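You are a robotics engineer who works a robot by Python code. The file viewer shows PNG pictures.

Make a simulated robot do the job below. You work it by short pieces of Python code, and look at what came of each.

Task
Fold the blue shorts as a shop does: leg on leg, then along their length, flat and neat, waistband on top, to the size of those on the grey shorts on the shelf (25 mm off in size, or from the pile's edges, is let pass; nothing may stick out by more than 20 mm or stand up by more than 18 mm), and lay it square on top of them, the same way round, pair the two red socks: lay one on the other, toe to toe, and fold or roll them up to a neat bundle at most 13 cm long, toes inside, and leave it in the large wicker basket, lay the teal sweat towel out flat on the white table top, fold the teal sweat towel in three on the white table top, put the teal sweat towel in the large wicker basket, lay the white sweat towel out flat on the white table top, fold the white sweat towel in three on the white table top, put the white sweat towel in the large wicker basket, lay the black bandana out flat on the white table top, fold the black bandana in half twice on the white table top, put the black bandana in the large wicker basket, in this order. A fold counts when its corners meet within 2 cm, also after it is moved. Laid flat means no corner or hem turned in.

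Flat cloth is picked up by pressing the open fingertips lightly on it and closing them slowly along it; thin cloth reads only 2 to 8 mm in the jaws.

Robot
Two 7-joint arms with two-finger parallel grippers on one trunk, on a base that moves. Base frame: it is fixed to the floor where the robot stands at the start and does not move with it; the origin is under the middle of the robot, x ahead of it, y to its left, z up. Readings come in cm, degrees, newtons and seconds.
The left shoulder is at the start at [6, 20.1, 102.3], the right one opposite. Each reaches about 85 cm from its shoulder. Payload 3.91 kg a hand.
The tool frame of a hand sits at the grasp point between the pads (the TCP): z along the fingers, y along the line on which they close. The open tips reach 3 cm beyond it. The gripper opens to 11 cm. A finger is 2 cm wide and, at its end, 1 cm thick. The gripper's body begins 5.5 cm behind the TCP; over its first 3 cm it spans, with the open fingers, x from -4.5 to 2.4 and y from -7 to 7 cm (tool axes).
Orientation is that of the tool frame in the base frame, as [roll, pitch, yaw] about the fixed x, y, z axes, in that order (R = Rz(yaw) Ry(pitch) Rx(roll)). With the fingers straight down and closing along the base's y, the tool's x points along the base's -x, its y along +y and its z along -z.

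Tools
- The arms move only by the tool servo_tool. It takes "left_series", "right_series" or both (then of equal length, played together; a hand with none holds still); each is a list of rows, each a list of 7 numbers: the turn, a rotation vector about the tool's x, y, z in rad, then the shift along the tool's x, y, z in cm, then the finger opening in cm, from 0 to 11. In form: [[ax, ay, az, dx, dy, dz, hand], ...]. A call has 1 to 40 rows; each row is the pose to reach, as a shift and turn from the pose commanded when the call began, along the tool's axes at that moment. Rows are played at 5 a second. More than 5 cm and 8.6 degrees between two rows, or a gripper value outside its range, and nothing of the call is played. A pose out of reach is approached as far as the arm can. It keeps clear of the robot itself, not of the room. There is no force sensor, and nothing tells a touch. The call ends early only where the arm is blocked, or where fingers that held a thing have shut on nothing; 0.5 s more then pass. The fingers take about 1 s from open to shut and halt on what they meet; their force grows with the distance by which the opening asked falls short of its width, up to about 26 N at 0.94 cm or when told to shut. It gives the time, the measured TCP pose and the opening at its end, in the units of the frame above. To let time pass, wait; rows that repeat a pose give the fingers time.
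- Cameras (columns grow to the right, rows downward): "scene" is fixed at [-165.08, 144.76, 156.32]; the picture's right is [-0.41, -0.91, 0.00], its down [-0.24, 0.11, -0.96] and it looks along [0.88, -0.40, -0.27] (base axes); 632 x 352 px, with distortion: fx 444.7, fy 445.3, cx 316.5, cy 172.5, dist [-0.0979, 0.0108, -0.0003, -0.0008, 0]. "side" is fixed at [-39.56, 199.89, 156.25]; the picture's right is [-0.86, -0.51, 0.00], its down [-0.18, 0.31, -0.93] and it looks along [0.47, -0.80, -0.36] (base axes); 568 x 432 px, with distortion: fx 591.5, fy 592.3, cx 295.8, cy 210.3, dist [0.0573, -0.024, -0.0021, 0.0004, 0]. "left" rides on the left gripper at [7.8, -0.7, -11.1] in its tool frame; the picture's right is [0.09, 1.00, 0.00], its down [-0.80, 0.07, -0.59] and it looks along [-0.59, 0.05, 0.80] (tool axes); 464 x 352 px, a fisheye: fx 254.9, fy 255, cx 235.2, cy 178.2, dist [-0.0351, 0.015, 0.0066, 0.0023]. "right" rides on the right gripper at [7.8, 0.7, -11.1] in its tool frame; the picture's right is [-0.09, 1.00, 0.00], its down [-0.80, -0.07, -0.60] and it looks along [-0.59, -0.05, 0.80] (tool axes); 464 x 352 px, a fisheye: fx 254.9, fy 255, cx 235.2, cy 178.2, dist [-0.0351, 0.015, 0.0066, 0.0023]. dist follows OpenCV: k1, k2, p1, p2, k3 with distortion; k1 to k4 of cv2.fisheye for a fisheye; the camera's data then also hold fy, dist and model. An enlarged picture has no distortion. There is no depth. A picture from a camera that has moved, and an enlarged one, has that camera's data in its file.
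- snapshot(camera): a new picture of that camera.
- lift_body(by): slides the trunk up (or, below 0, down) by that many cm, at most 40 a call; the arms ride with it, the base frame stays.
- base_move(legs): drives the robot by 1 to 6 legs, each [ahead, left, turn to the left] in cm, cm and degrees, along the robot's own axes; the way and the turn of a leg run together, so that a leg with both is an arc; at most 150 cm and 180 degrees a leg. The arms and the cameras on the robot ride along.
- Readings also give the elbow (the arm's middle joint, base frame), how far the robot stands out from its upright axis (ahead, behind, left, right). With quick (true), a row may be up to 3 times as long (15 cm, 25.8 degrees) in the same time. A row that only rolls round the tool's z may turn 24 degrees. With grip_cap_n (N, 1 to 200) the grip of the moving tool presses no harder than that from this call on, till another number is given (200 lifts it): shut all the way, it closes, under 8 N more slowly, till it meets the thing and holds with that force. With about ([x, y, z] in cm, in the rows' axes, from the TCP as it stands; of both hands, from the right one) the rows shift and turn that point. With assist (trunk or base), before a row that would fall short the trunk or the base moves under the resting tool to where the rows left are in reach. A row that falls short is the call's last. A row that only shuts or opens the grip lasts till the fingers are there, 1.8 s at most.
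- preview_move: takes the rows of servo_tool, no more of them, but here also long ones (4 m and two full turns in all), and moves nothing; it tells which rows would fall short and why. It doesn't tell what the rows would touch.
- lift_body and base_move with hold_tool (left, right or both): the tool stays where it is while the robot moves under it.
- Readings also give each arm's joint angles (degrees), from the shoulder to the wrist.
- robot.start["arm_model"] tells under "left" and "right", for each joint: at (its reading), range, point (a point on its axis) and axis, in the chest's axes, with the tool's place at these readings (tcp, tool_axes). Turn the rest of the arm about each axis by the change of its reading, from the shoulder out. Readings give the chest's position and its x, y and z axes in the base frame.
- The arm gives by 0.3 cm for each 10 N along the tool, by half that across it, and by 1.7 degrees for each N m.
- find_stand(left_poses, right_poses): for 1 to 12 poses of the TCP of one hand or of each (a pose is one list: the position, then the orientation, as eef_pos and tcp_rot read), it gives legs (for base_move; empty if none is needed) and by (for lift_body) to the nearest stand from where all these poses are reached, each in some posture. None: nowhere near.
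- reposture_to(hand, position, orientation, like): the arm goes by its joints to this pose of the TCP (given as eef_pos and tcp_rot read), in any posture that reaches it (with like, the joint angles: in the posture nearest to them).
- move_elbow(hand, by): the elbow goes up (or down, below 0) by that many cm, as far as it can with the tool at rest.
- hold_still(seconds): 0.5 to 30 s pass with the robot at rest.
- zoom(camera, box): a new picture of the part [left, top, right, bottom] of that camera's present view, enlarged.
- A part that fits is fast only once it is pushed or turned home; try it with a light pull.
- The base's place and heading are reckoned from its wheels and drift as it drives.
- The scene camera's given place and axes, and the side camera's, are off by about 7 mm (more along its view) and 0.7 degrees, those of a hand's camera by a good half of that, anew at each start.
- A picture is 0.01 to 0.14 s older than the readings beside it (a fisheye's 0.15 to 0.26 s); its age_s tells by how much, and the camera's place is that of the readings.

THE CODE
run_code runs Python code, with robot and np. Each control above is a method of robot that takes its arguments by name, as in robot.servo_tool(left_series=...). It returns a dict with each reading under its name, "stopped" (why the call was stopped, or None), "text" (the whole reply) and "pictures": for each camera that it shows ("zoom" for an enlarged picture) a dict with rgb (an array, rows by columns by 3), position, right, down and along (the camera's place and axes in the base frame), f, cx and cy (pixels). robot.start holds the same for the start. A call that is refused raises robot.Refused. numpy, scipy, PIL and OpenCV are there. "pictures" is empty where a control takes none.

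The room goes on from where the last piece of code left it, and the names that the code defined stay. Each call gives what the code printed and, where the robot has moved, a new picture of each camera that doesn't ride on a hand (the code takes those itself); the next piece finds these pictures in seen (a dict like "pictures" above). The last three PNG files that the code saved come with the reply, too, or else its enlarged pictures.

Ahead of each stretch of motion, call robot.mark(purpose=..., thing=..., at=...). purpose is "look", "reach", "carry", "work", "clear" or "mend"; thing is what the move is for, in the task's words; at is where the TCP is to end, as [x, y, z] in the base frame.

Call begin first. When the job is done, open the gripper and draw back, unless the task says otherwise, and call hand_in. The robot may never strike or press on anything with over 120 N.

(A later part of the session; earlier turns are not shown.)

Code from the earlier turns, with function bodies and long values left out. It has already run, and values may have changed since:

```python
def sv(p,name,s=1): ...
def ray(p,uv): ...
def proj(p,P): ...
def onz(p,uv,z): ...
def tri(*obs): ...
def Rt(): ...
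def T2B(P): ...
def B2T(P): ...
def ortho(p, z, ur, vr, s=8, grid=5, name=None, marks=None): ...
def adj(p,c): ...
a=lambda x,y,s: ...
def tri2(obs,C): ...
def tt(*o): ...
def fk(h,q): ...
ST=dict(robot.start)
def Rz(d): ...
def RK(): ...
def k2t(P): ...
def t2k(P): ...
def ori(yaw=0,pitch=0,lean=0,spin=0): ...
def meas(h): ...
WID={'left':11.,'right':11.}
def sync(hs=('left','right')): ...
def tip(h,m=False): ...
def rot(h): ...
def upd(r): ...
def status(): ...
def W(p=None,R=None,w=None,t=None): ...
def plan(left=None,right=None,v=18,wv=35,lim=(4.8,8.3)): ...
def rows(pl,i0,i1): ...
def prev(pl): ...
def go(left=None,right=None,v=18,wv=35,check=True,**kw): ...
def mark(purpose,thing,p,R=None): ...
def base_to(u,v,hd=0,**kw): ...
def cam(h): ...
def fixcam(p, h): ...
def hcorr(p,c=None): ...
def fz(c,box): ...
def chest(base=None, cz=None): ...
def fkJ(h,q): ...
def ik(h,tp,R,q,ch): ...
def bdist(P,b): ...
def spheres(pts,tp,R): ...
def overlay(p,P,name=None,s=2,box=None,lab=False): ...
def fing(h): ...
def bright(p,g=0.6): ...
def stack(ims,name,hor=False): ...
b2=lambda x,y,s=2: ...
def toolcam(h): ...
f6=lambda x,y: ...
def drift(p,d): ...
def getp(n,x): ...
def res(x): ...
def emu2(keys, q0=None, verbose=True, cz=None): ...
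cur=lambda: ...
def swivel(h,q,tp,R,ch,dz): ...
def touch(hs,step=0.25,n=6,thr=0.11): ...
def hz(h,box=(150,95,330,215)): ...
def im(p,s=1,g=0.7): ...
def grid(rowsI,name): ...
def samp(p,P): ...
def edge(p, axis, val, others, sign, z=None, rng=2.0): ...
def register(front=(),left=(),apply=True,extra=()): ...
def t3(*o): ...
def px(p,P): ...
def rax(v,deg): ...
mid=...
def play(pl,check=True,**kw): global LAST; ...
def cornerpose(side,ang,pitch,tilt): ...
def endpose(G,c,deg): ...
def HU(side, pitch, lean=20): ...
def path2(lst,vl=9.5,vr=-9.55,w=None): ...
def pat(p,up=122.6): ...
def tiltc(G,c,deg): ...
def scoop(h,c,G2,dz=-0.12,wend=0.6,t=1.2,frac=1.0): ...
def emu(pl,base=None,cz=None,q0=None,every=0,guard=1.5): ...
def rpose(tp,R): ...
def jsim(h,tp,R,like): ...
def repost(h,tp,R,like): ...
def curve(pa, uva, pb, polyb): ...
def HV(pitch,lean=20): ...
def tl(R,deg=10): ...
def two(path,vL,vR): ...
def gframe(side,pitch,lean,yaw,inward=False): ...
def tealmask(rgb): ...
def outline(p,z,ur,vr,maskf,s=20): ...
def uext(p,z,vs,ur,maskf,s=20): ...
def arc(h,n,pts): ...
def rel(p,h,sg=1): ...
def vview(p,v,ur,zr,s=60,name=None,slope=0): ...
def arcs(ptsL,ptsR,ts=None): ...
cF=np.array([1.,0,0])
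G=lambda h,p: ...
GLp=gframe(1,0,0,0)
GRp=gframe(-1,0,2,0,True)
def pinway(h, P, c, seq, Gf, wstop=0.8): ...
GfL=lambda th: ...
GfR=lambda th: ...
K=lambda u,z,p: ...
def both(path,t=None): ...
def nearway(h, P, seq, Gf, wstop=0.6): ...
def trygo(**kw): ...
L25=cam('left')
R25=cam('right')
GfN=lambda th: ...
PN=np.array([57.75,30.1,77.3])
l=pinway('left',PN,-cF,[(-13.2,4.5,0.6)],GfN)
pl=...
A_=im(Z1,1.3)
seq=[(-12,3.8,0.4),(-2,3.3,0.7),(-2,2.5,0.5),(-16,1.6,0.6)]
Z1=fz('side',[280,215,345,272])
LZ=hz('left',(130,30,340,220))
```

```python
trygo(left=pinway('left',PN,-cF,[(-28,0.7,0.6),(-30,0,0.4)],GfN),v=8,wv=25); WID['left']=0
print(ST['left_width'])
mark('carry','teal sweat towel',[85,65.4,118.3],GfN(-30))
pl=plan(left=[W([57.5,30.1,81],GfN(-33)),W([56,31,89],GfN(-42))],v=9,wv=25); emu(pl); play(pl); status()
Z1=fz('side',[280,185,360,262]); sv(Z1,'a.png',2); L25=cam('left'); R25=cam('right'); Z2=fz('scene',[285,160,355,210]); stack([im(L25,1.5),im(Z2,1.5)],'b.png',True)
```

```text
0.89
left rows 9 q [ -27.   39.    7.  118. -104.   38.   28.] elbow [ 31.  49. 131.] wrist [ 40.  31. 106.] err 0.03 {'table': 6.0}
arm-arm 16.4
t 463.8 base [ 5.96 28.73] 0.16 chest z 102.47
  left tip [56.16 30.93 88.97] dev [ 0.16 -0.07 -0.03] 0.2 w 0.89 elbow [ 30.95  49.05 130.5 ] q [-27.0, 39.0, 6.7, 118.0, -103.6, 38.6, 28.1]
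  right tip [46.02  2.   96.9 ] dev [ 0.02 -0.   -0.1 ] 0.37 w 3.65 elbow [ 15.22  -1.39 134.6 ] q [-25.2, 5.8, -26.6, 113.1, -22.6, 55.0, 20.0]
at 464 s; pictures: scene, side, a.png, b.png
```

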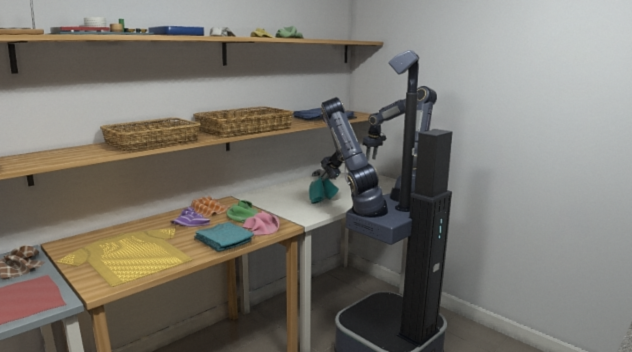

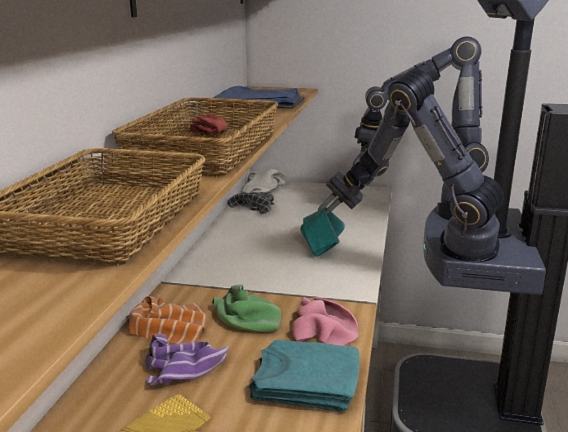

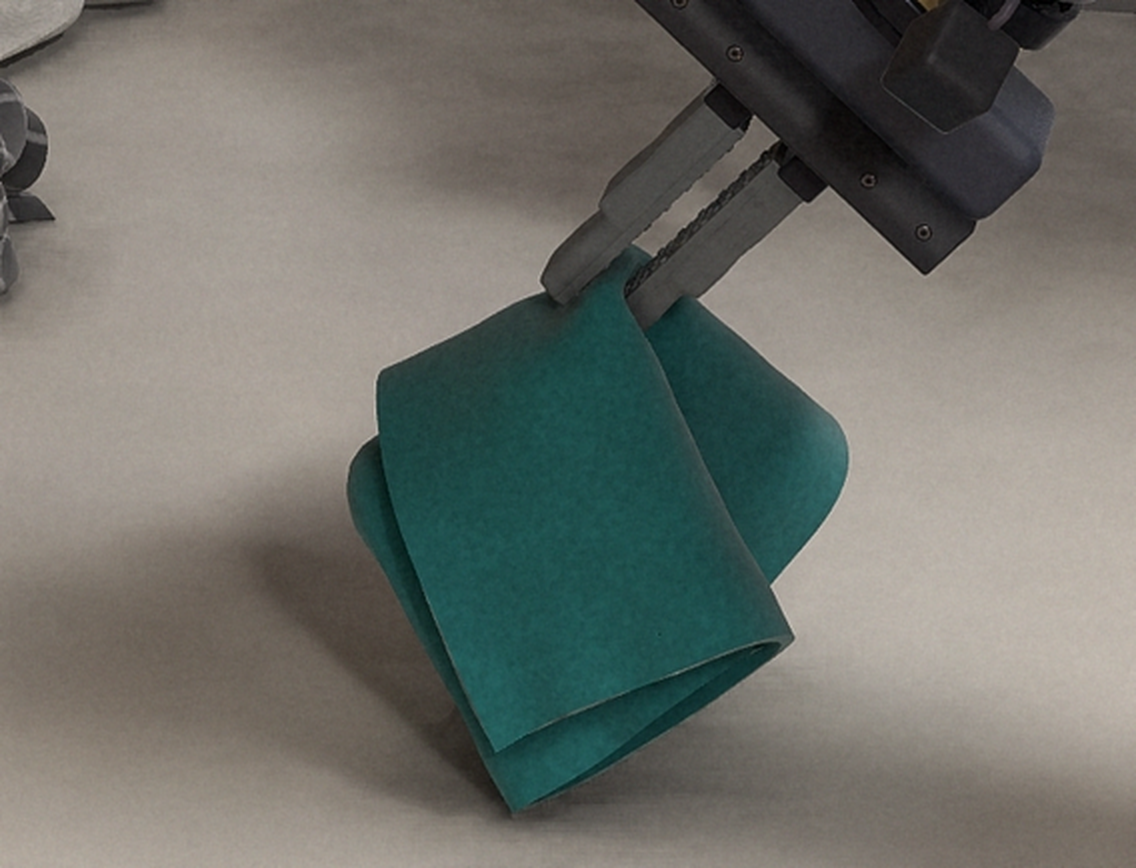

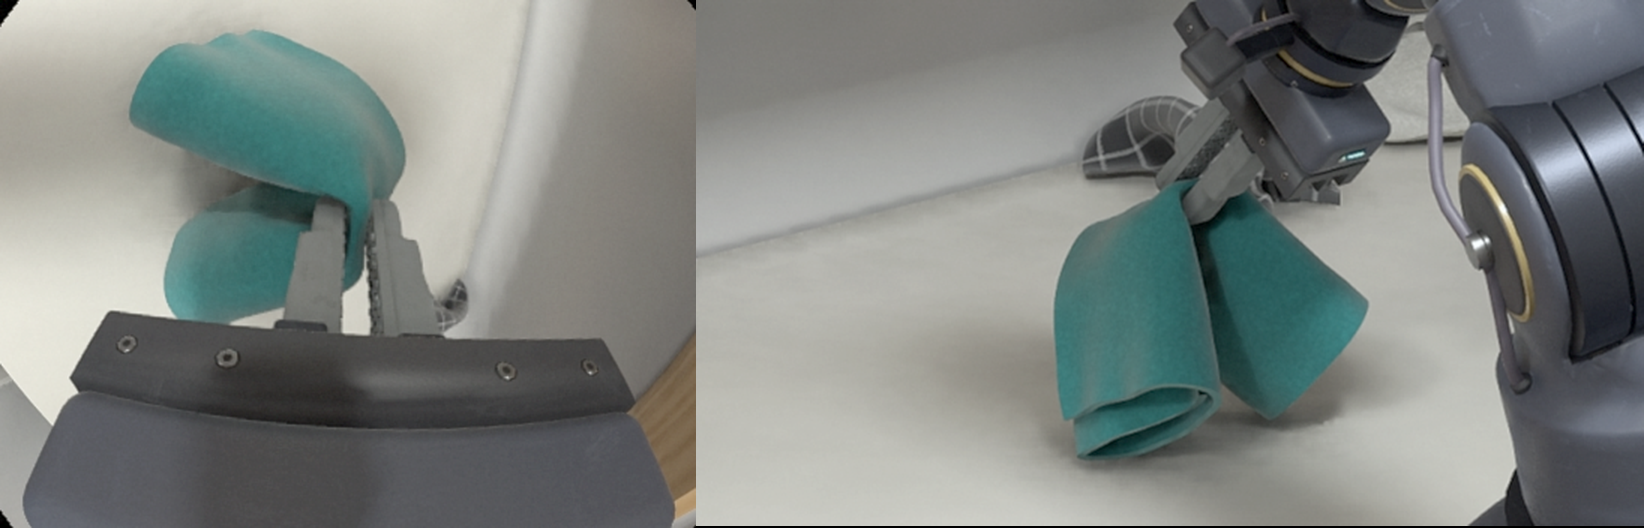

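```python
mark('mend','teal sweat towel',[57.3,30.1,77.4],GfN(-30))
pl=plan(left=[W([57.5,30.1,81.5],GfN(-33)),W([57.2,30.1,77.6],GfN(-28),t=1.0)],v=6,wv=25); emu(pl); play(pl); status()
Z1=fz('side',[280,205,350,272]); sv(Z1,'a.png',2); L25=cam('left'); Z2=fz('scene',[285,170,355,215]); stack([im(L25,1.5),im(Z2,1.5)],'b.png',True)
```

```text
left rows 14 q [-21.  55.   5. 106. -95.  31.  17.] elbow [ 38.  46. 124.] wrist [46. 31. 98.] err 0.02 {'table': 6.3}
arm-arm 16.4
t 467.2 base [ 5.96 28.73] 0.16 chest z 102.49
  left tip [57.46 29.98 77.96] dev [ 0.26 -0.12  0.36] 0.41 w 0.9 elbow [ 37.78  46.48 124.19] q [-21.0, 54.9, 5.5, 106.2, -94.7, 31.1, 17.3]
  right tip [45.99  1.99 96.89] dev [-0.01 -0.01 -0.11] 0.37 w 3.65 elbow [ 15.22  -1.39 134.6 ] q [-25.2, 5.8, -26.6, 113.1, -22.6, 54.9, 20.0]
at 467 s; pictures: scene, side, a.png, b.png
```

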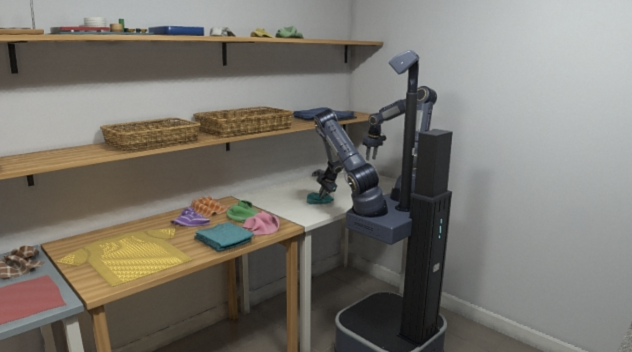

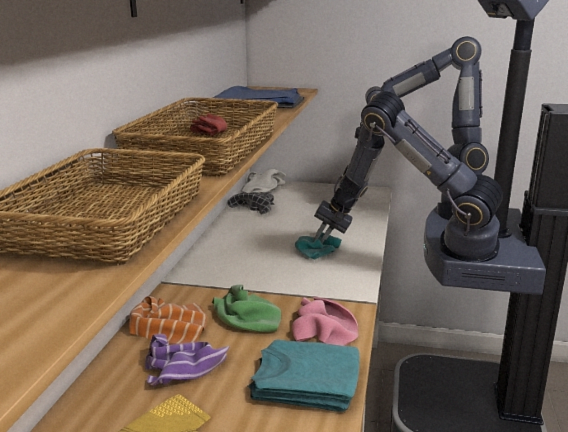

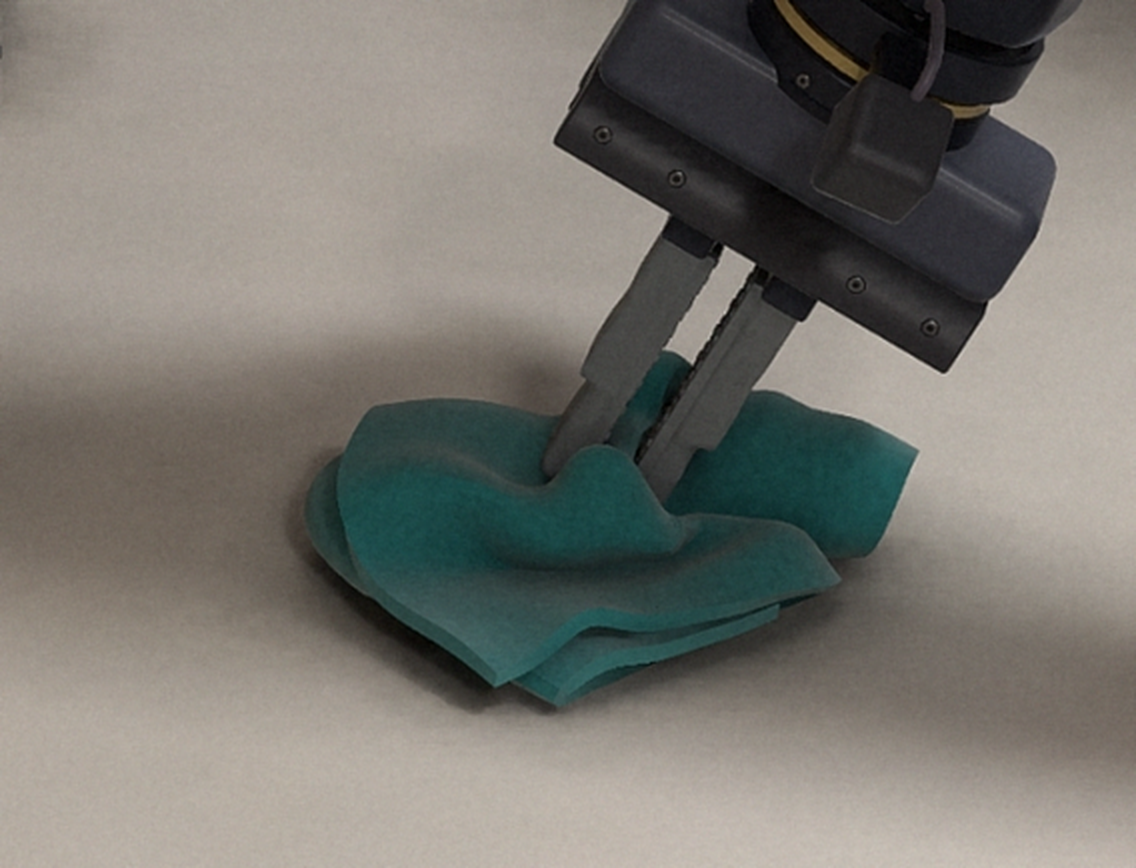

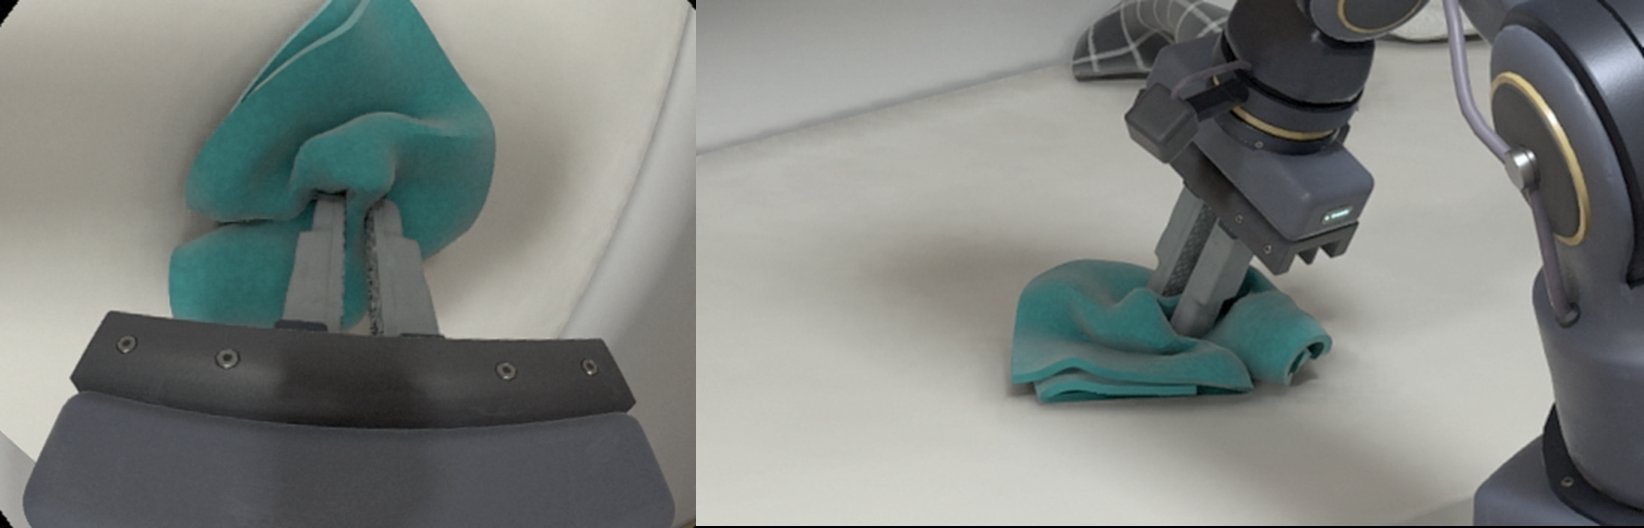

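```python
mark('mend','teal sweat towel',[56,32,97],GfN(-25))
pl=plan(left=[W([57.3,30.5,84],GfN(-28)),W([56,32,97],GfN(-25))],v=10,wv=25); emu(pl); play(pl); status()
Z1=fz('side',[285,165,365,240]); sv(Z1,'a.png',2); L25=cam('left'); R25=cam('right'); Z2=fz('scene',[290,145,360,200]); sv(Z2,'b.png',2); stack([im(L25,1.5),im(R25,1.5)],'c.png',True)
```

```text
left rows 12 q [-15.  31.  22. 102. -55.  51. -25.] elbow [ 29.  55. 131.] wrist [ 46.  32. 118.] err 0.04 {'table': 7.0}
arm-arm 16.1
t 470.1 base [ 5.96 28.73] 0.16 chest z 102.47
  left tip [56.12 31.94 96.96] dev [ 0.12 -0.06 -0.04] 0.38 w 0.88 elbow [ 28.45  54.75 131.4 ] q [-15.8, 30.5, 21.4, 102.0, -54.8, 50.8, -24.9]
  right tip [46.02  2.01 96.9 ] dev [ 0.02  0.01 -0.1 ] 0.37 w 3.65 elbow [ 15.22  -1.39 134.6 ] q [-25.2, 5.8, -26.6, 113.1, -22.6, 55.0, 20.0]
at 471 s; pictures: scene, side, a.png, b.png, c.png
```

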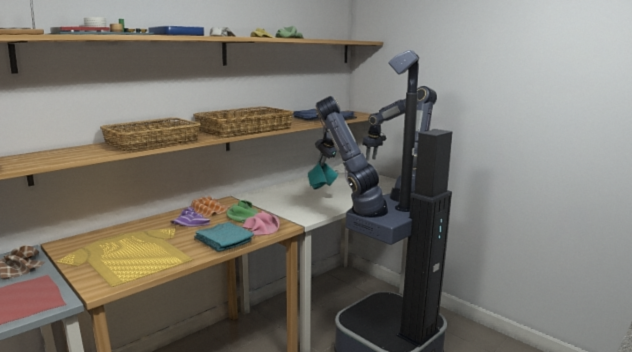

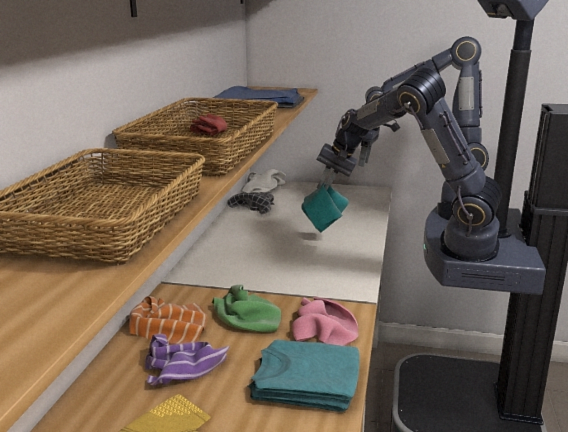

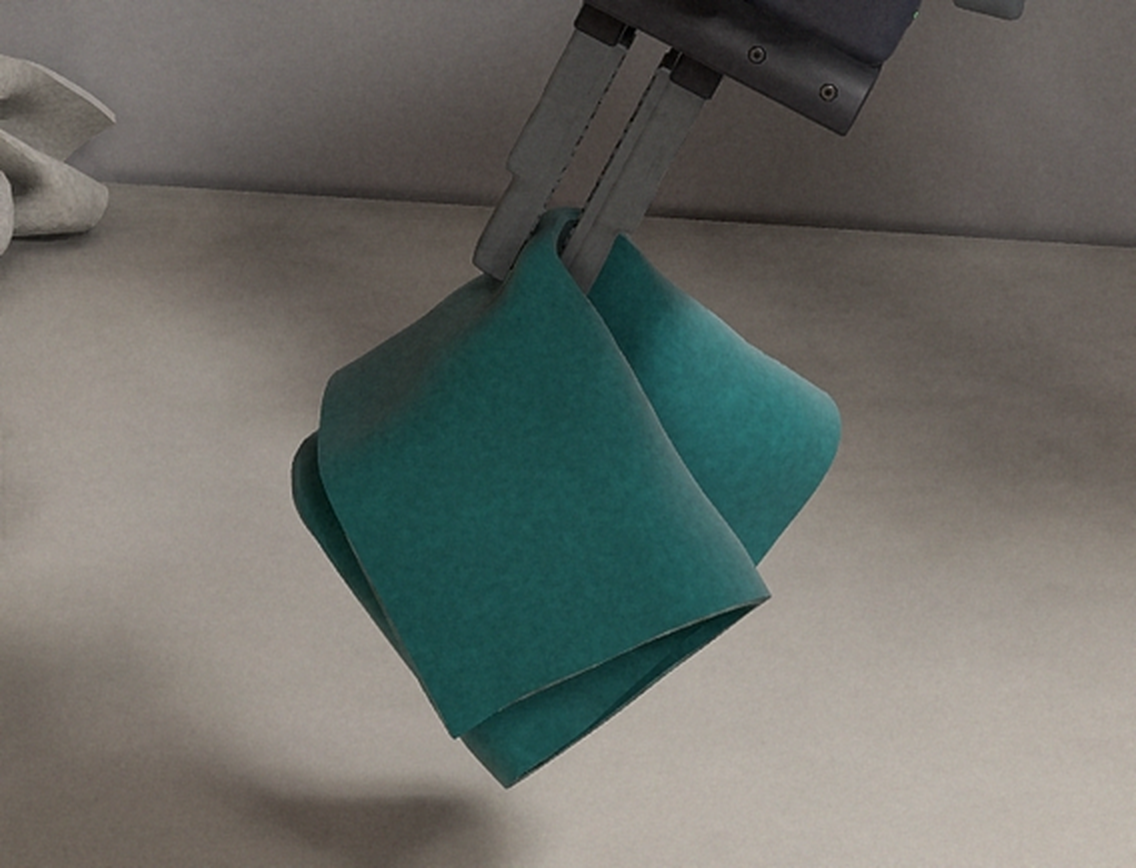

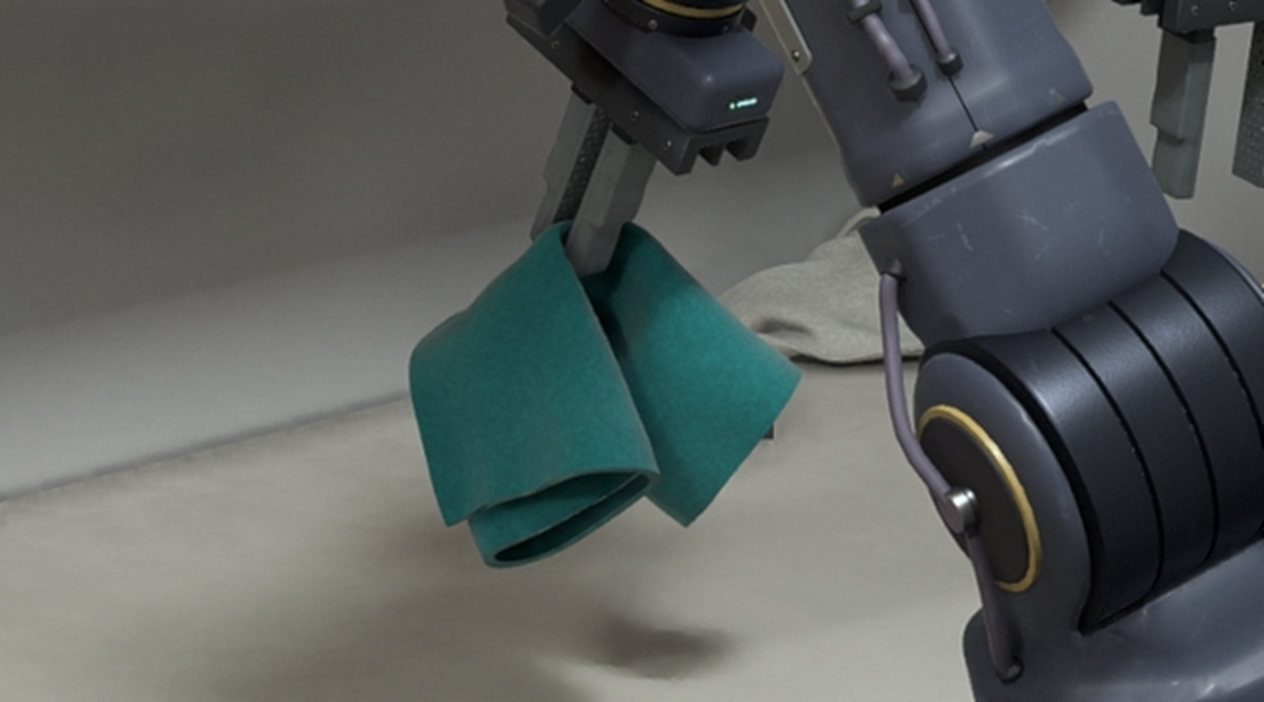

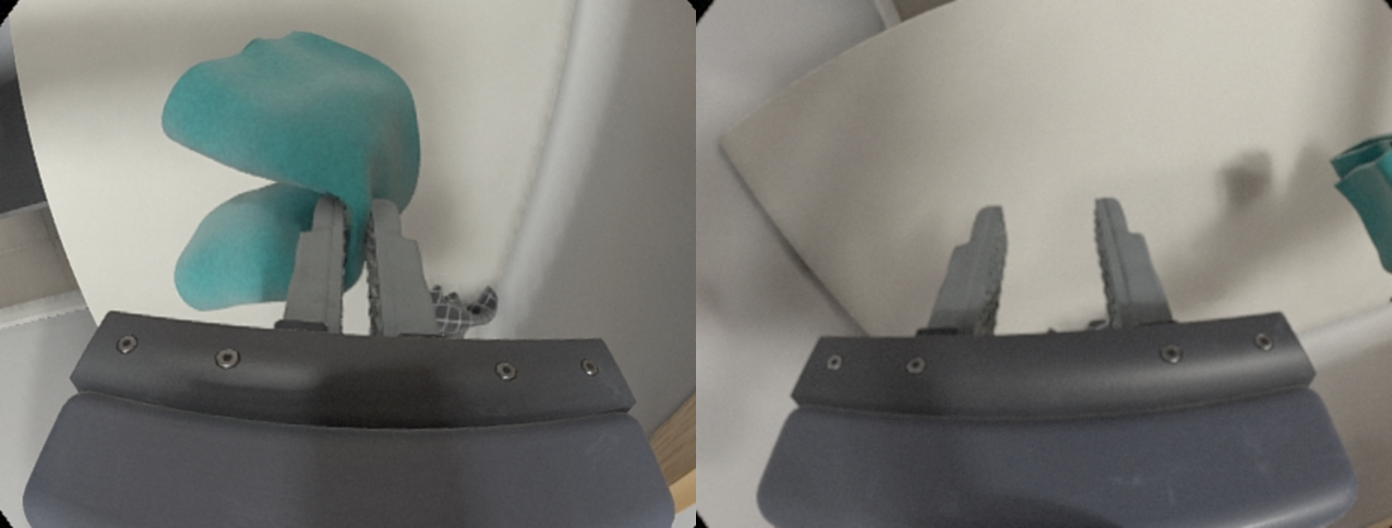

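```python
print('R2',t3((Z1,b2(838,410)),(Z2,b2(800,375))), t3((Z2,b2(800,375)),(L25,b2(180,290,1.5))))
print('L2',t3((Z1,b2(768,597)),(Z2,b2(657,473))),'L1',t3((Z1,b2(507,786)),(Z2,b2(495,566))),'X2L',t3((Z1,b2(455,738)),(Z2,b2(447,526))))
print('Rtop',t3((Z1,b2(620,236)),(Z2,b2(628,223))))
RZ=hz('right',(380,50,463,190)); sv(RZ,'a.png',2)
```

```text
R2 (array([48.12, 25.44, 91.85]), [0.23, 0.23]) (array([48.08, 25.8 , 91.96]), [0.32, 0.32])
L2 (array([49.1 , 32.85, 89.03]), [0.1, 0.1]) L1 (array([55.58, 35.75, 84.2 ]), [0.05, 0.05]) X2L (array([56.75, 37.38, 86.1 ]), [0.02, 0.02])
Rtop (array([53.61, 30.17, 98.12]), [0.26, 0.26])
at 473 s; pictures: a.png
```

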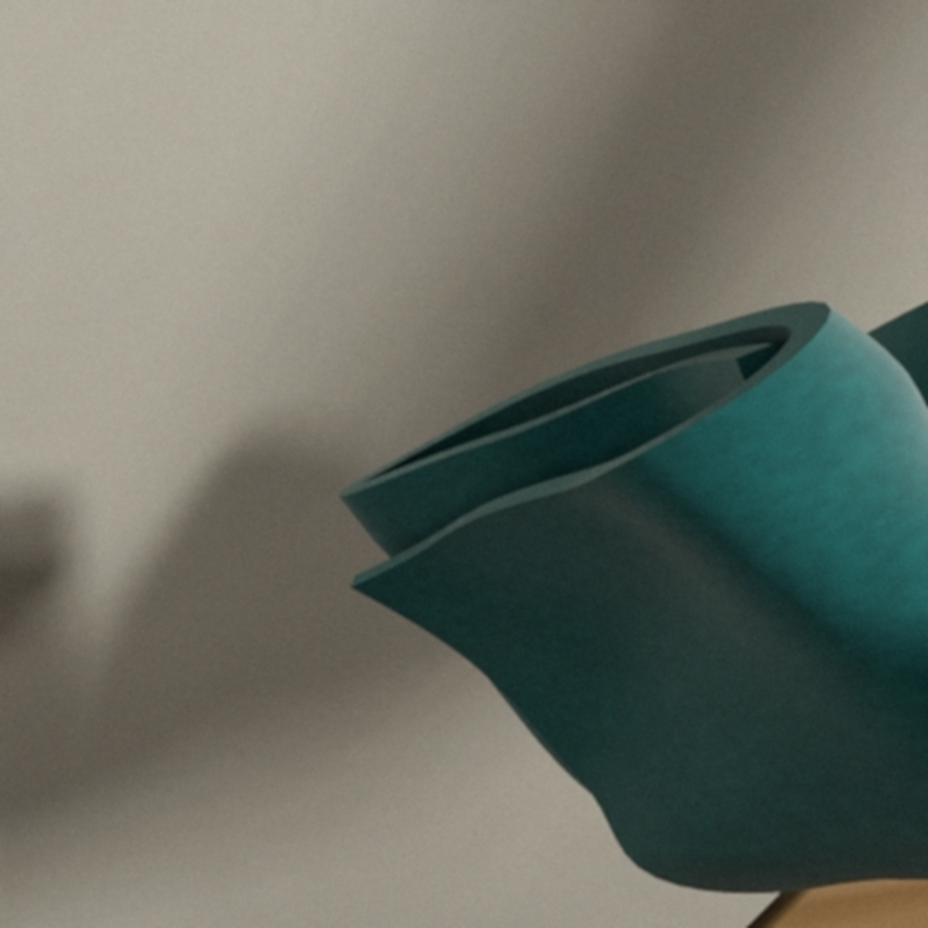

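```python
R2,e=t3((Z2,b2(800,375)),(RZ,b2(825,305)),(Z1,b2(838,410))); print(R2,e)
R1,e=t3((Z2,b2(688,525)),(RZ,b2(342,495))); print(R1,e)
X2R,e=t3((Z2,b2(773,438)),(RZ,b2(353,585))); print(X2R,e)
wdir=(R1-R2)/np.linalg.norm(R1-R2); ldir=np.array([53.6,30.2,98.1])-R2; ldir-=wdir*(ldir@wdir); ldir/=np.linalg.norm(ldir); nrm=np.cross(wdir,ldir)
print(wdir,ldir,nrm,np.linalg.norm(R1-R2))
print(HU(-1,30,20))
```

```text
[47.93 25.76 91.95] [0.25, 0.11, 0.27]
[54.47 25.58 84.36] [0.28, 0.28]
[53.12 22.48 88.5 ] [1.0, 1.0]
[ 0.65 -0.02 -0.76] [0.67 0.47 0.57] [ 0.35 -0.88  0.32] 10.02282894197043
[[ 0.17 -0.87  0.47]
 [-0.94  0.    0.34]
 [-0.3  -0.5  -0.81]]
at 473 s; pictures: none, as the robot has not moved
```

```python
lam=np.radians(35); sh=np.array([5,8,0.])
zt=wdir*np.cos(lam)+ldir*np.sin(lam); xt=-(ldir*np.cos(lam)-wdir*np.sin(lam)); GRg=np.stack([xt,np.cross(zt,xt),zt],1); print(GRg,np.linalg.det(GRg))
pG=R2+sh+3.2*wdir+2.6*ldir+0.4*nrm
pLh=tip('left')+sh
pl=plan(left=[W(tip('left')+sh*0.6),W(pLh),W(pLh)],right=[W([48,15,95],mid(rot('right'),GRg,.45),4.5),W(pG-8.5*zt+[0,-2,0],mid(rot('right'),GRg,.9)),W(pG-6.5*zt,GRg,4.6,0.6)],v=14,wv=35)
q=emu(pl,every=4)
b=[5.96,28.73,0.16]
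emu2([(b,{'left':(pLh,rot('left')),'right':(pG-6.5*zt,GRg)}),(b,{'left':(pLh,rot('left')),'right':(pG,GRg)}),(b,{'left':([61,44,92],GfN(-25)),'right':([61.2,34.4,91.5],HU(-1,25,35))}),(b,{'left':([56,27,77.8],GfN(-25)),'right':([56.2,17.4,77.8],HU(-1,25,35))})],q0=q)
```

```text
[[-0.18 -0.35  0.92]
 [-0.4   0.88  0.25]
 [-0.9  -0.32 -0.29]] 0.9999999999999997
   0 [56.24 32.38 97.  ] [-15.  30.  21. 102. -54.  51. -26.] [ 29.  55. 131.] 0.0
   4 [58.47 35.95 97.  ] [ -9.  29.  21. 100. -53.  49. -33.] [ 28.  56. 131.] 0.0
   8 [60.31 38.89 97.  ] [ -5.  29.  21.  98. -51.  48. -39.] [ 28.  58. 131.] 0.0
   12 [61. 40. 97.] [ -3.  29.  21.  97. -51.  48. -41.] [ 28.  58. 131.] 0.0
left rows 16 q [ -3.  29.  21.  97. -51.  48. -41.] elbow [ 28.  58. 131.] wrist [ 51.  40. 118.] err 0.02 {'shelf': 4.8, 'bfront': 6.6, 'bright': 6.7}
   0 [46.17  2.86 96.84] [-26.   5. -26. 115. -24.  53.  22.] [ 15.  -2. 135.] 0.0
   4 [47.68 12.11 95.36] [-38.   6. -21. 131. -58.  29.  57.] [ 15.  -1. 135.] 0.0
   8 [48.5  23.67 94.26] [ -50.   24.  -14.  139. -121.   38.  128.] [ 21.   8. 135.] 0.0
   12 [49.55 31.61 93.41] [ -54.   44.   -9.  137. -140.   62.  146.] [ 26.  18. 132.] 0.0
right rows 16 q [ -53.   49.  -10.  135. -146.   67.  148.] elbow [ 28.  20. 130.] wrist [ 29.  27. 100.] err 0.05 {}
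arm-arm 10.0
  [5.96, 28.73, 0.16] aa 6.9 err 0.0 {'shelf': 4.8, 'bfront': 6.6, 'bright': 6.7} [ 28.  58. 130.] [ 31.  21. 128.] [ -3.  30.  21.  97. -51.  48. -42.] [ -47.   55.  -12.  123. -151.   61.  147.]
  [5.96, 28.73, 0.16] aa 6.2 err 0.5 {'shelf': 5.1, 'bfront': 7.0, 'bright': 7.2} [ 29.  59. 130.] [ 34.   5. 128.] [  2.  31.  18. 102. -55.  39. -42.] [ -13.   42.    7.   96. -164.  -18.   82.]
  [5.96, 28.73, 0.16] aa 7.8 err 0.0 {'table': 5.7} [ 37.  44. 124.] [ 34. -12. 118.] [-26.  57.   4. 103. -82.  31.   9.] [  31.   50.   26.  110. -164.   -8.   46.]
at 473 s; pictures: none, as the robot has not moved
```

```python
GLh=gframe(1,6,6,0); pLh=np.array([57,38,97.])
GRh=ori(25,40); pRh=np.array([44,21,97.])
pl=plan(left=[W(pLh,GLh)],right=[W(pRh,GRh,4.6)],v=12,wv=25); q=emu(pl)
play(pl); status()
Z1=fz('side',[285,170,365,245]); sv(Z1,'a.png',2); L25=cam('left'); R25=cam('right'); Z2=fz('scene',[285,145,355,200]); sv(Z2,'b.png',2); stack([im(L25,1.5),im(R25,1.5)],'c.png',True)
```

```text
left rows 12 q [  0.  34.  28.  88. -33.  66. -53.] elbow [ 31.  59. 129.] wrist [ 55.  40. 120.] err 0.04 {'shelf': 5.1, 'bfront': 6.7, 'bright': 6.9}
right rows 12 q [-40.   1. -12. 139. -66.  18.  57.] elbow [ 13.  -2. 134.] wrist [ 30.  15. 115.] err 0.03 {}
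arm-arm 15.1
t 476.1 base [ 5.96 28.73] 0.16 chest z 102.47
  left tip [57.13 38.02 96.93] dev [ 0.13  0.02 -0.07] 0.3 w 0.78 elbow [ 30.88  59.05 128.7 ] q [1.1, 34.1, 28.9, 87.7, -34.3, 65.9, -52.2]
  right tip [44.06 20.9  96.99] dev [ 0.06 -0.1  -0.01] 0.16 w 4.45 elbow [ 12.53  -2.49 134.4 ] q [-38.5, 1.0, -10.5, 139.2, -65.8, 17.8, 56.5]
at 477 s; pictures: scene, side, a.png, b.png, c.png
```

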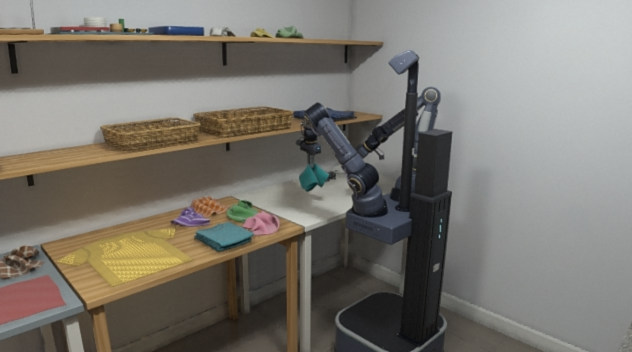

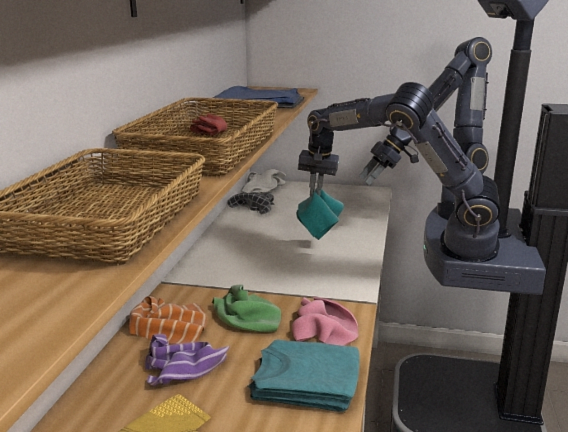

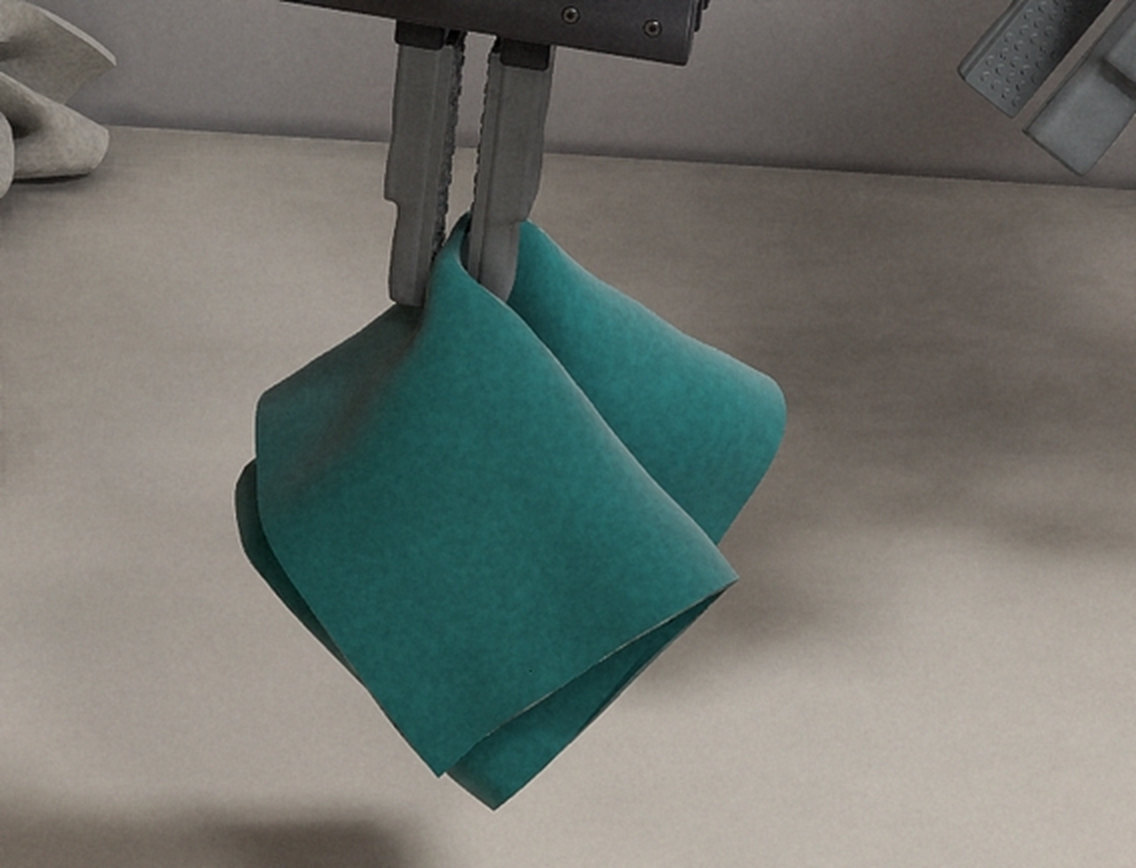

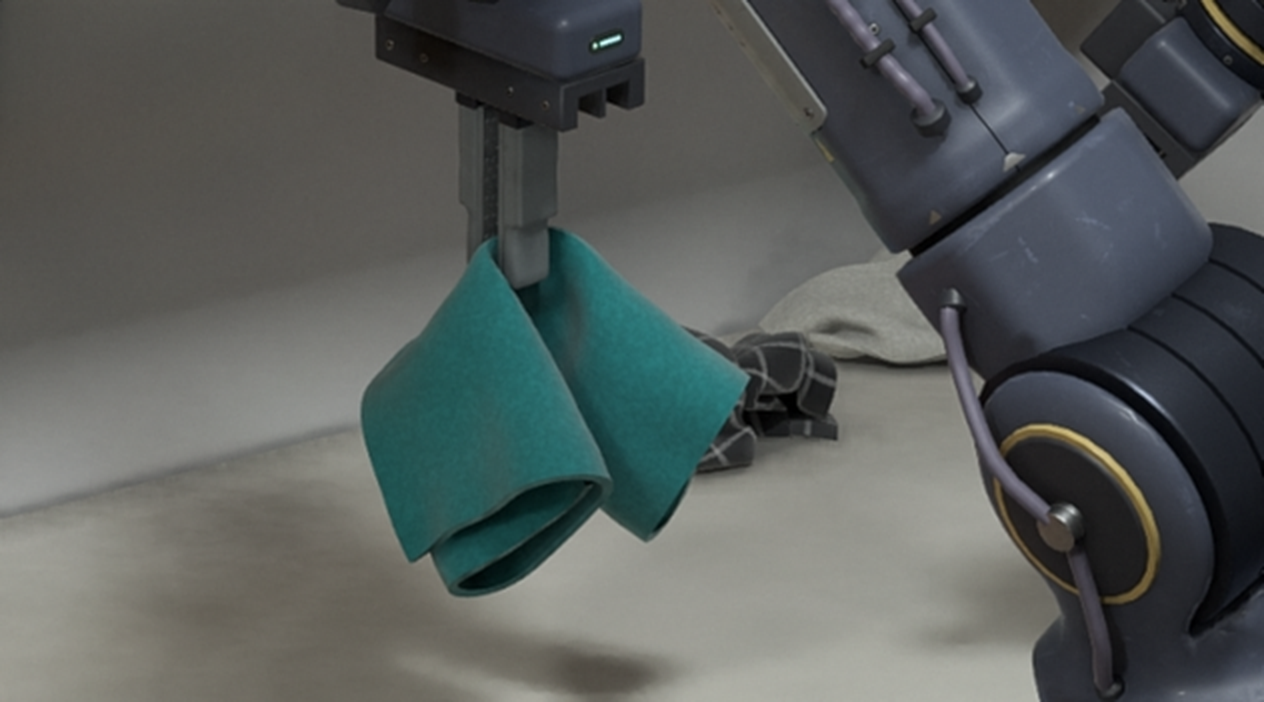

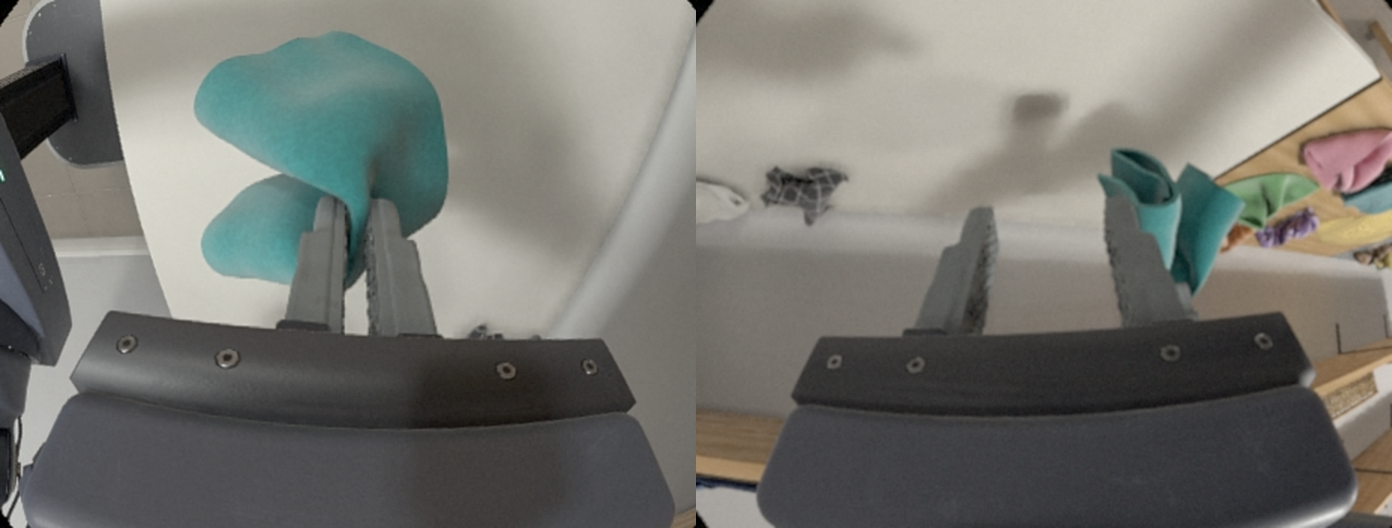

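```python
status()
RZ=hz('right',(255,85,375,205)); sv(RZ,'a.png',2)
Z1=fz('side',[285,170,365,245]); Z2=fz('scene',[285,145,355,200])
print('R2',t3((Z1,b2(784,400)),(Z2,b2(747,378))))
print('Rtop',t3((Z1,b2(528,221)),(Z2,b2(560,229))))
print('L2',t3((Z1,b2(737,578)),(Z2,b2(609,483))),'L1',t3((Z1,b2(495,808)),(Z2,b2(458,595))))
```

```text
t 476.1 base [ 5.96 28.73] 0.16 chest z 102.47
  left tip [57.13 38.02 96.93] dev [ 0.13  0.02 -0.07] 0.3 w 0.78 elbow [ 30.88  59.05 128.7 ] q [1.1, 34.1, 28.9, 87.7, -34.3, 65.9, -52.2]
  right tip [44.06 20.9  96.99] dev [ 0.06 -0.1  -0.01] 0.16 w 4.45 elbow [ 12.53  -2.49 134.4 ] q [-38.5, 1.0, -10.5, 139.2, -65.8, 17.8, 56.5]
R2 (array([48.91, 31.68, 92.74]), [0.27, 0.27])
Rtop (array([55.19, 36.23, 98.75]), [0.14, 0.14])
L2 (array([49.21, 39.12, 90.15]), [0.14, 0.14]) L1 (array([54.94, 42.07, 84.61]), [0.03, 0.03])
at 477 s; pictures: a.png
```

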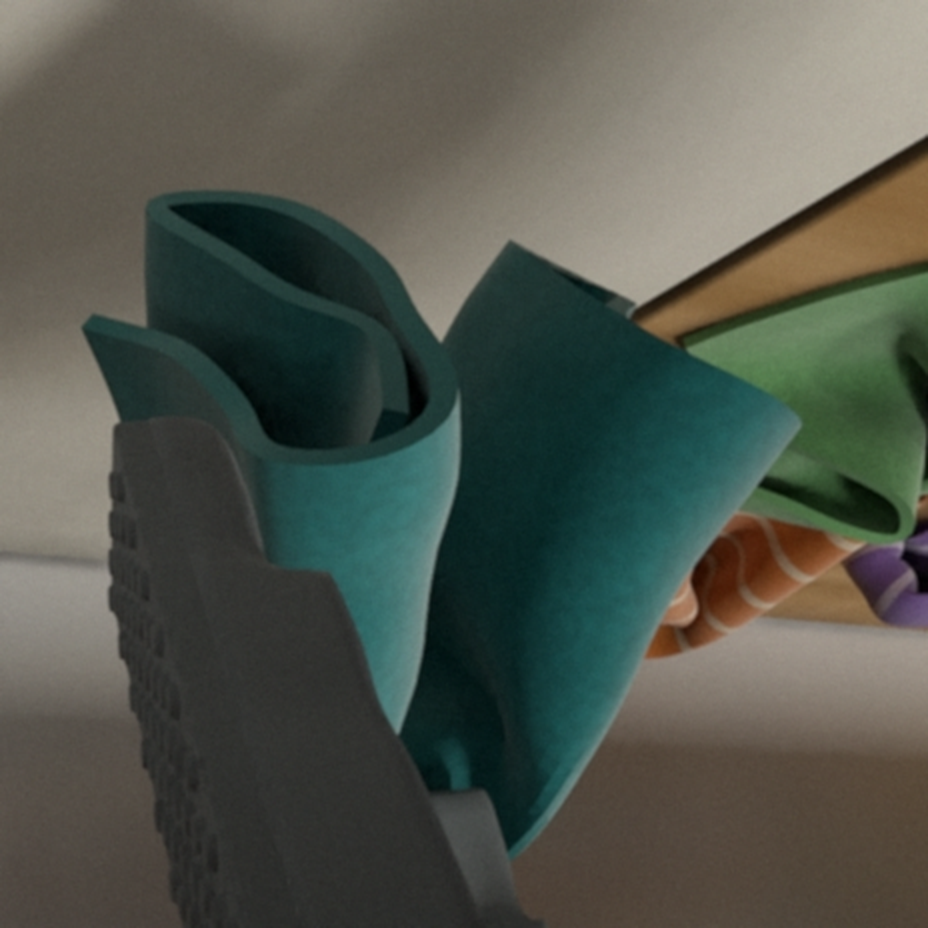

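```python
R2,e=t3((Z2,b2(747,378)),(RZ,b2(420,440)),(Z1,b2(784,400))); print(R2,e)
R1,e=t3((Z2,b2(648,540)),(RZ,b2(155,200))); print(R1,e)
wdir=(R1-R2)/np.linalg.norm(R1-R2); ldir=np.array([55.2,36.2,98.75])-R2; ldir-=wdir*(ldir@wdir); ldir/=np.linalg.norm(ldir); nrm=np.cross(wdir,ldir)
print(wdir,ldir,nrm,np.linalg.norm(R1-R2))
b=[5.96,28.73,0.16]
for lamd in (10,20):
  for shv in (np.array([0,0,0.]),np.array([0,-10,0.])):
    lam=np.radians(lamd)
    zt=wdir*np.cos(lam)+ldir*np.sin(lam); xt=-(ldir*np.cos(lam)-wdir*np.sin(lam)); GRg=np.stack([xt,np.cross(zt,xt),zt],1)
    pG=R2+shv+3.6*wdir+2.2*ldir+0.3*nrm; pLh=tip('left')+shv; print(lamd,shv,zt,pG)
    emu2([(b,{'left':(tip('left'),rot('left')),'right':(tip('right'),rot('right'))}),(b,{'left':(pLh,rot('left')),'right':(pG-7*zt,GRg)}),(b,{'left':(pLh,rot('left')),'right':(pG,GRg)}),(b,{'left':([60,44,92],gframe(1,20,10,0)),'right':([60.3,34.2,91.2],HU(-1,20,lamd+10))}),(b,{'left':([56,28,77.8],gframe(1,20,10,0)),'right':([56.3,18.2,77.8],HU(-1,20,lamd+10))})])
```

```text
[48.74 32.02 92.87] [0.3, 0.08, 0.3]
[54.59 31.65 85.  ] [0.23, 0.23]
[ 0.6  -0.04 -0.8 ] [0.73 0.43 0.53] [ 0.33 -0.9   0.28] 9.810392448826905
10 [0. 0. 0.] [ 0.71  0.04 -0.7 ] [52.6  32.56 91.22]
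  [5.96, 28.73, 0.16] aa 6.5 err 0.0 {'shelf': 5.1, 'bfront': 6.8, 'bright': 7.0} [ 31.  59. 129.] [ 21.  12. 135.] [  1.  34.  29.  87. -34.  66. -53.] [-55.  30.  -3. 122. -83.  43.  91.]
  [5.96, 28.73, 0.16] aa 5.1 err 0.0 {'shelf': 5.1, 'bfront': 6.8, 'bright': 7.0} [ 31.  59. 129.] [ 26.  16. 132.] [  1.  34.  29.  87. -34.  66. -53.] [-50.  40.  -7. 118. -96.  37. 100.]
  [5.96, 28.73, 0.16] aa 4.3 err 0.0 {'shelf': 5.4, 'bfront': 7.1, 'bright': 7.3} [ 29.  63. 128.] [ 36.   3. 125.] [ 13.  31.  27. 100. -41.  40. -58.] [ -6.  47.  30.  91. -50.  38. -35.]
  [5.96, 28.73, 0.16] aa 7.0 err 0.0 {'table': 7.4} [ 37.  47. 125.] [ 36.  -5. 122.] [-21.  53.   2. 104. -67.  18. -10.] [ 14.  46.  18. 111. -63.  12. -40.]
10 [  0. -10.   0.] [ 0.71  0.04 -0.7 ] [52.6  22.56 91.22]
  [5.96, 28.73, 0.16] aa 6.5 err 0.0 {'shelf': 5.1, 'bfront': 6.8, 'bright': 7.0} [ 34.  53. 127.] [ 19.   4. 135.] [-11.  43.  28.  80. -37.  68. -42.] [-47.  17.  -8. 135. -94.  36.  90.]
  [5.96, 28.73, 0.16] aa 5.1 err 0.0 {'shelf': 5.1} [ 34.  53. 127.] [ 25.   8. 134.] [-11.  43.  28.  80. -37.  68. -42.] [ -39.   30.  -10.  130. -115.   32.  106.]
  [5.96, 28.73, 0.16] aa 4.3 err 0.0 {'shelf': 5.4, 'bfront': 7.9} [ 29.  63. 128.] [ 36.   3. 125.] [ 14.  31.  27. 100. -41.  40. -58.] [ -7.  47.  28.  91. -48.  37. -36.]
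  [5.96, 28.73, 0.16] aa 7.0 err 0.0 {'table': 7.4} [ 37.  47. 125.] [ 36.  -5. 123.] [-20.  53.   2. 104. -68.  19.  -9.] [ 13.  46.  17. 111. -61.  11. -42.]
20 [0. 0. 0.] [ 0.81  0.11 -0.57] [52.6  32.56 91.22]
  [5.96, 28.73, 0.16] aa 9.3 err 0.0 {'shelf': 5.1, 'bfront': 6.8, 'bright': 7.0} [ 31.  59. 129.] [ 22.  13. 134.] [  1.  34.  29.  87. -34.  66. -53.] [ -55.   32.   -2.  131. -108.   47.  116.]
  [5.96, 28.73, 0.16] aa 7.0 err 0.0 {'shelf': 5.1, 'bfront': 6.8, 'bright': 7.0} [ 31.  59. 129.] [ 27.  16. 132.] [  1.  34.  29.  87. -34.  66. -53.] [ -48.   42.   -5.  124. -120.   44.  123.]
  [5.96, 28.73, 0.16] aa 6.2 err 0.0 {'shelf': 5.4, 'bfront': 7.1, 'bright': 7.3} [ 29.  63. 128.] [ 33.   9. 129.] [ 13.  31.  27. 100. -41.  40. -58.] [ -24.   42.   -5.   94. -162.  -25.   88.]
  [5.96, 28.73, 0.16] aa 8.8 err 0.0 {'table': 6.8} [ 37.  47. 125.] [ 35.  -6. 122.] [-21.  53.   2. 104. -67.  18. -10.] [  17.   47.   15.  109. -164.  -10.   57.]
20 [  0. -10.   0.] [ 0.81  0.11 -0.57] [52.6  22.56 91.22]
  [5.96, 28.73, 0.16] aa 9.3 err 0.0 {'shelf': 5.1, 'bfront': 6.8, 'bright': 7.0} [ 34.  53. 127.] [ 20.   4. 135.] [-11.  43.  28.  80. -37.  68. -42.] [ -43.   19.   -6.  144. -126.   42.  119.]
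  [5.96, 28.73, 0.16] aa 7.0 err 0.0 {'shelf': 5.1} [ 34.  53. 127.] [ 27.   8. 133.] [-11.  43.  28.  80. -37.  68. -42.] [ -34.   32.   -7.  136. -141.   43.  129.]
  [5.96, 28.73, 0.16] aa 6.2 err 0.0 {'shelf': 5.4, 'bfront': 7.9} [ 29.  63. 128.] [ 33.   8. 129.] [ 14.  31.  27. 100. -41.  40. -58.] [ -23.   42.   -4.   94. -164.  -24.   89.]
  [5.96, 28.73, 0.16] aa 8.8 err 0.0 {'table': 6.8} [ 37.  47. 125.] [ 35.  -6. 122.] [-20.  53.   2. 104. -68.  19.  -9.] [  18.   47.   15.  109. -164.  -10.   57.]
at 477 s; pictures: none, as the robot has not moved
```

```python
_sph=spheres
def spheres(pts,tp,R):
    s=_sph(pts,tp,R); tcp=np.array(tp)-3*R[:,2]
    return np.r_[s,[[*(tcp+R@np.array([-5,0,-13.5])),2.9]]]
lamd=13; lam=np.radians(lamd)
zt=wdir*np.cos(lam)+ldir*np.sin(lam); xt=-(ldir*np.cos(lam)-wdir*np.sin(lam)); GRg=np.stack([xt,np.cross(zt,xt),zt],1)
pG=R2+3.7*wdir+2.0*ldir+0.2*nrm
pl=plan(right=[W(pG-7.5*zt+[-0.5,-2.5,-1],mid(rot('right'),GRg,.85),5),W(pG-5.5*zt,GRg,5,0.5),W(pG,GRg,4.8,0.9)],v=11,wv=28)
q=emu(pl,every=4,guard=2)
mark('mend','teal sweat towel',pG,GRg)
play(pl); status()
RZ=hz('right',(140,50,340,240)); Z2=fz('scene',[290,145,355,195]); stack([im(RZ,1.5),im(Z2,1.5)],'a.png',True)
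```

```text
0 [44.14 21.86 96.78] [-40.   4.  -9. 139. -73.  19.  66.] [ 14.  -2. 135.] 0.0
   4 [46.1  29.   95.08] [-52.  24.  -4. 132. -95.  37. 101.] [ 21.   8. 135.] 0.0
   8 [49.03 32.33 94.4 ] [-54.  33.  -4. 124. -95.  41. 102.] [ 23.  13. 134.] 0.0
   12 [52.16 32.56 91.41] [ -50.   40.   -6.  121. -104.   39.  108.] [ 26.  15. 133.] 0.0
right rows 14 q [ -50.   41.   -6.  121. -105.   39.  108.] elbow [ 26.  16. 132.] wrist [ 35.  31. 107.] err 0.04 {}
arm-arm 3.7
t 479.8 base [ 5.96 28.73] 0.16 chest z 102.52
  left tip [57.13 38.08 96.92] dev [ 0.13  0.08 -0.08] 0.29 w 0.78 elbow [ 30.88  59.05 128.7 ] q [1.1, 34.0, 28.9, 87.9, -34.3, 65.8, -52.2]
  right tip [52.54 32.52 90.91] dev [ 0.06 -0.04 -0.1 ] 0.17 w 4.85 elbow [ 26.13  15.82 132.5 ] q [-50.1, 40.5, -7.0, 121.0, -105.4, 38.0, 109.1]
at 480 s; pictures: scene, side, a.png
```

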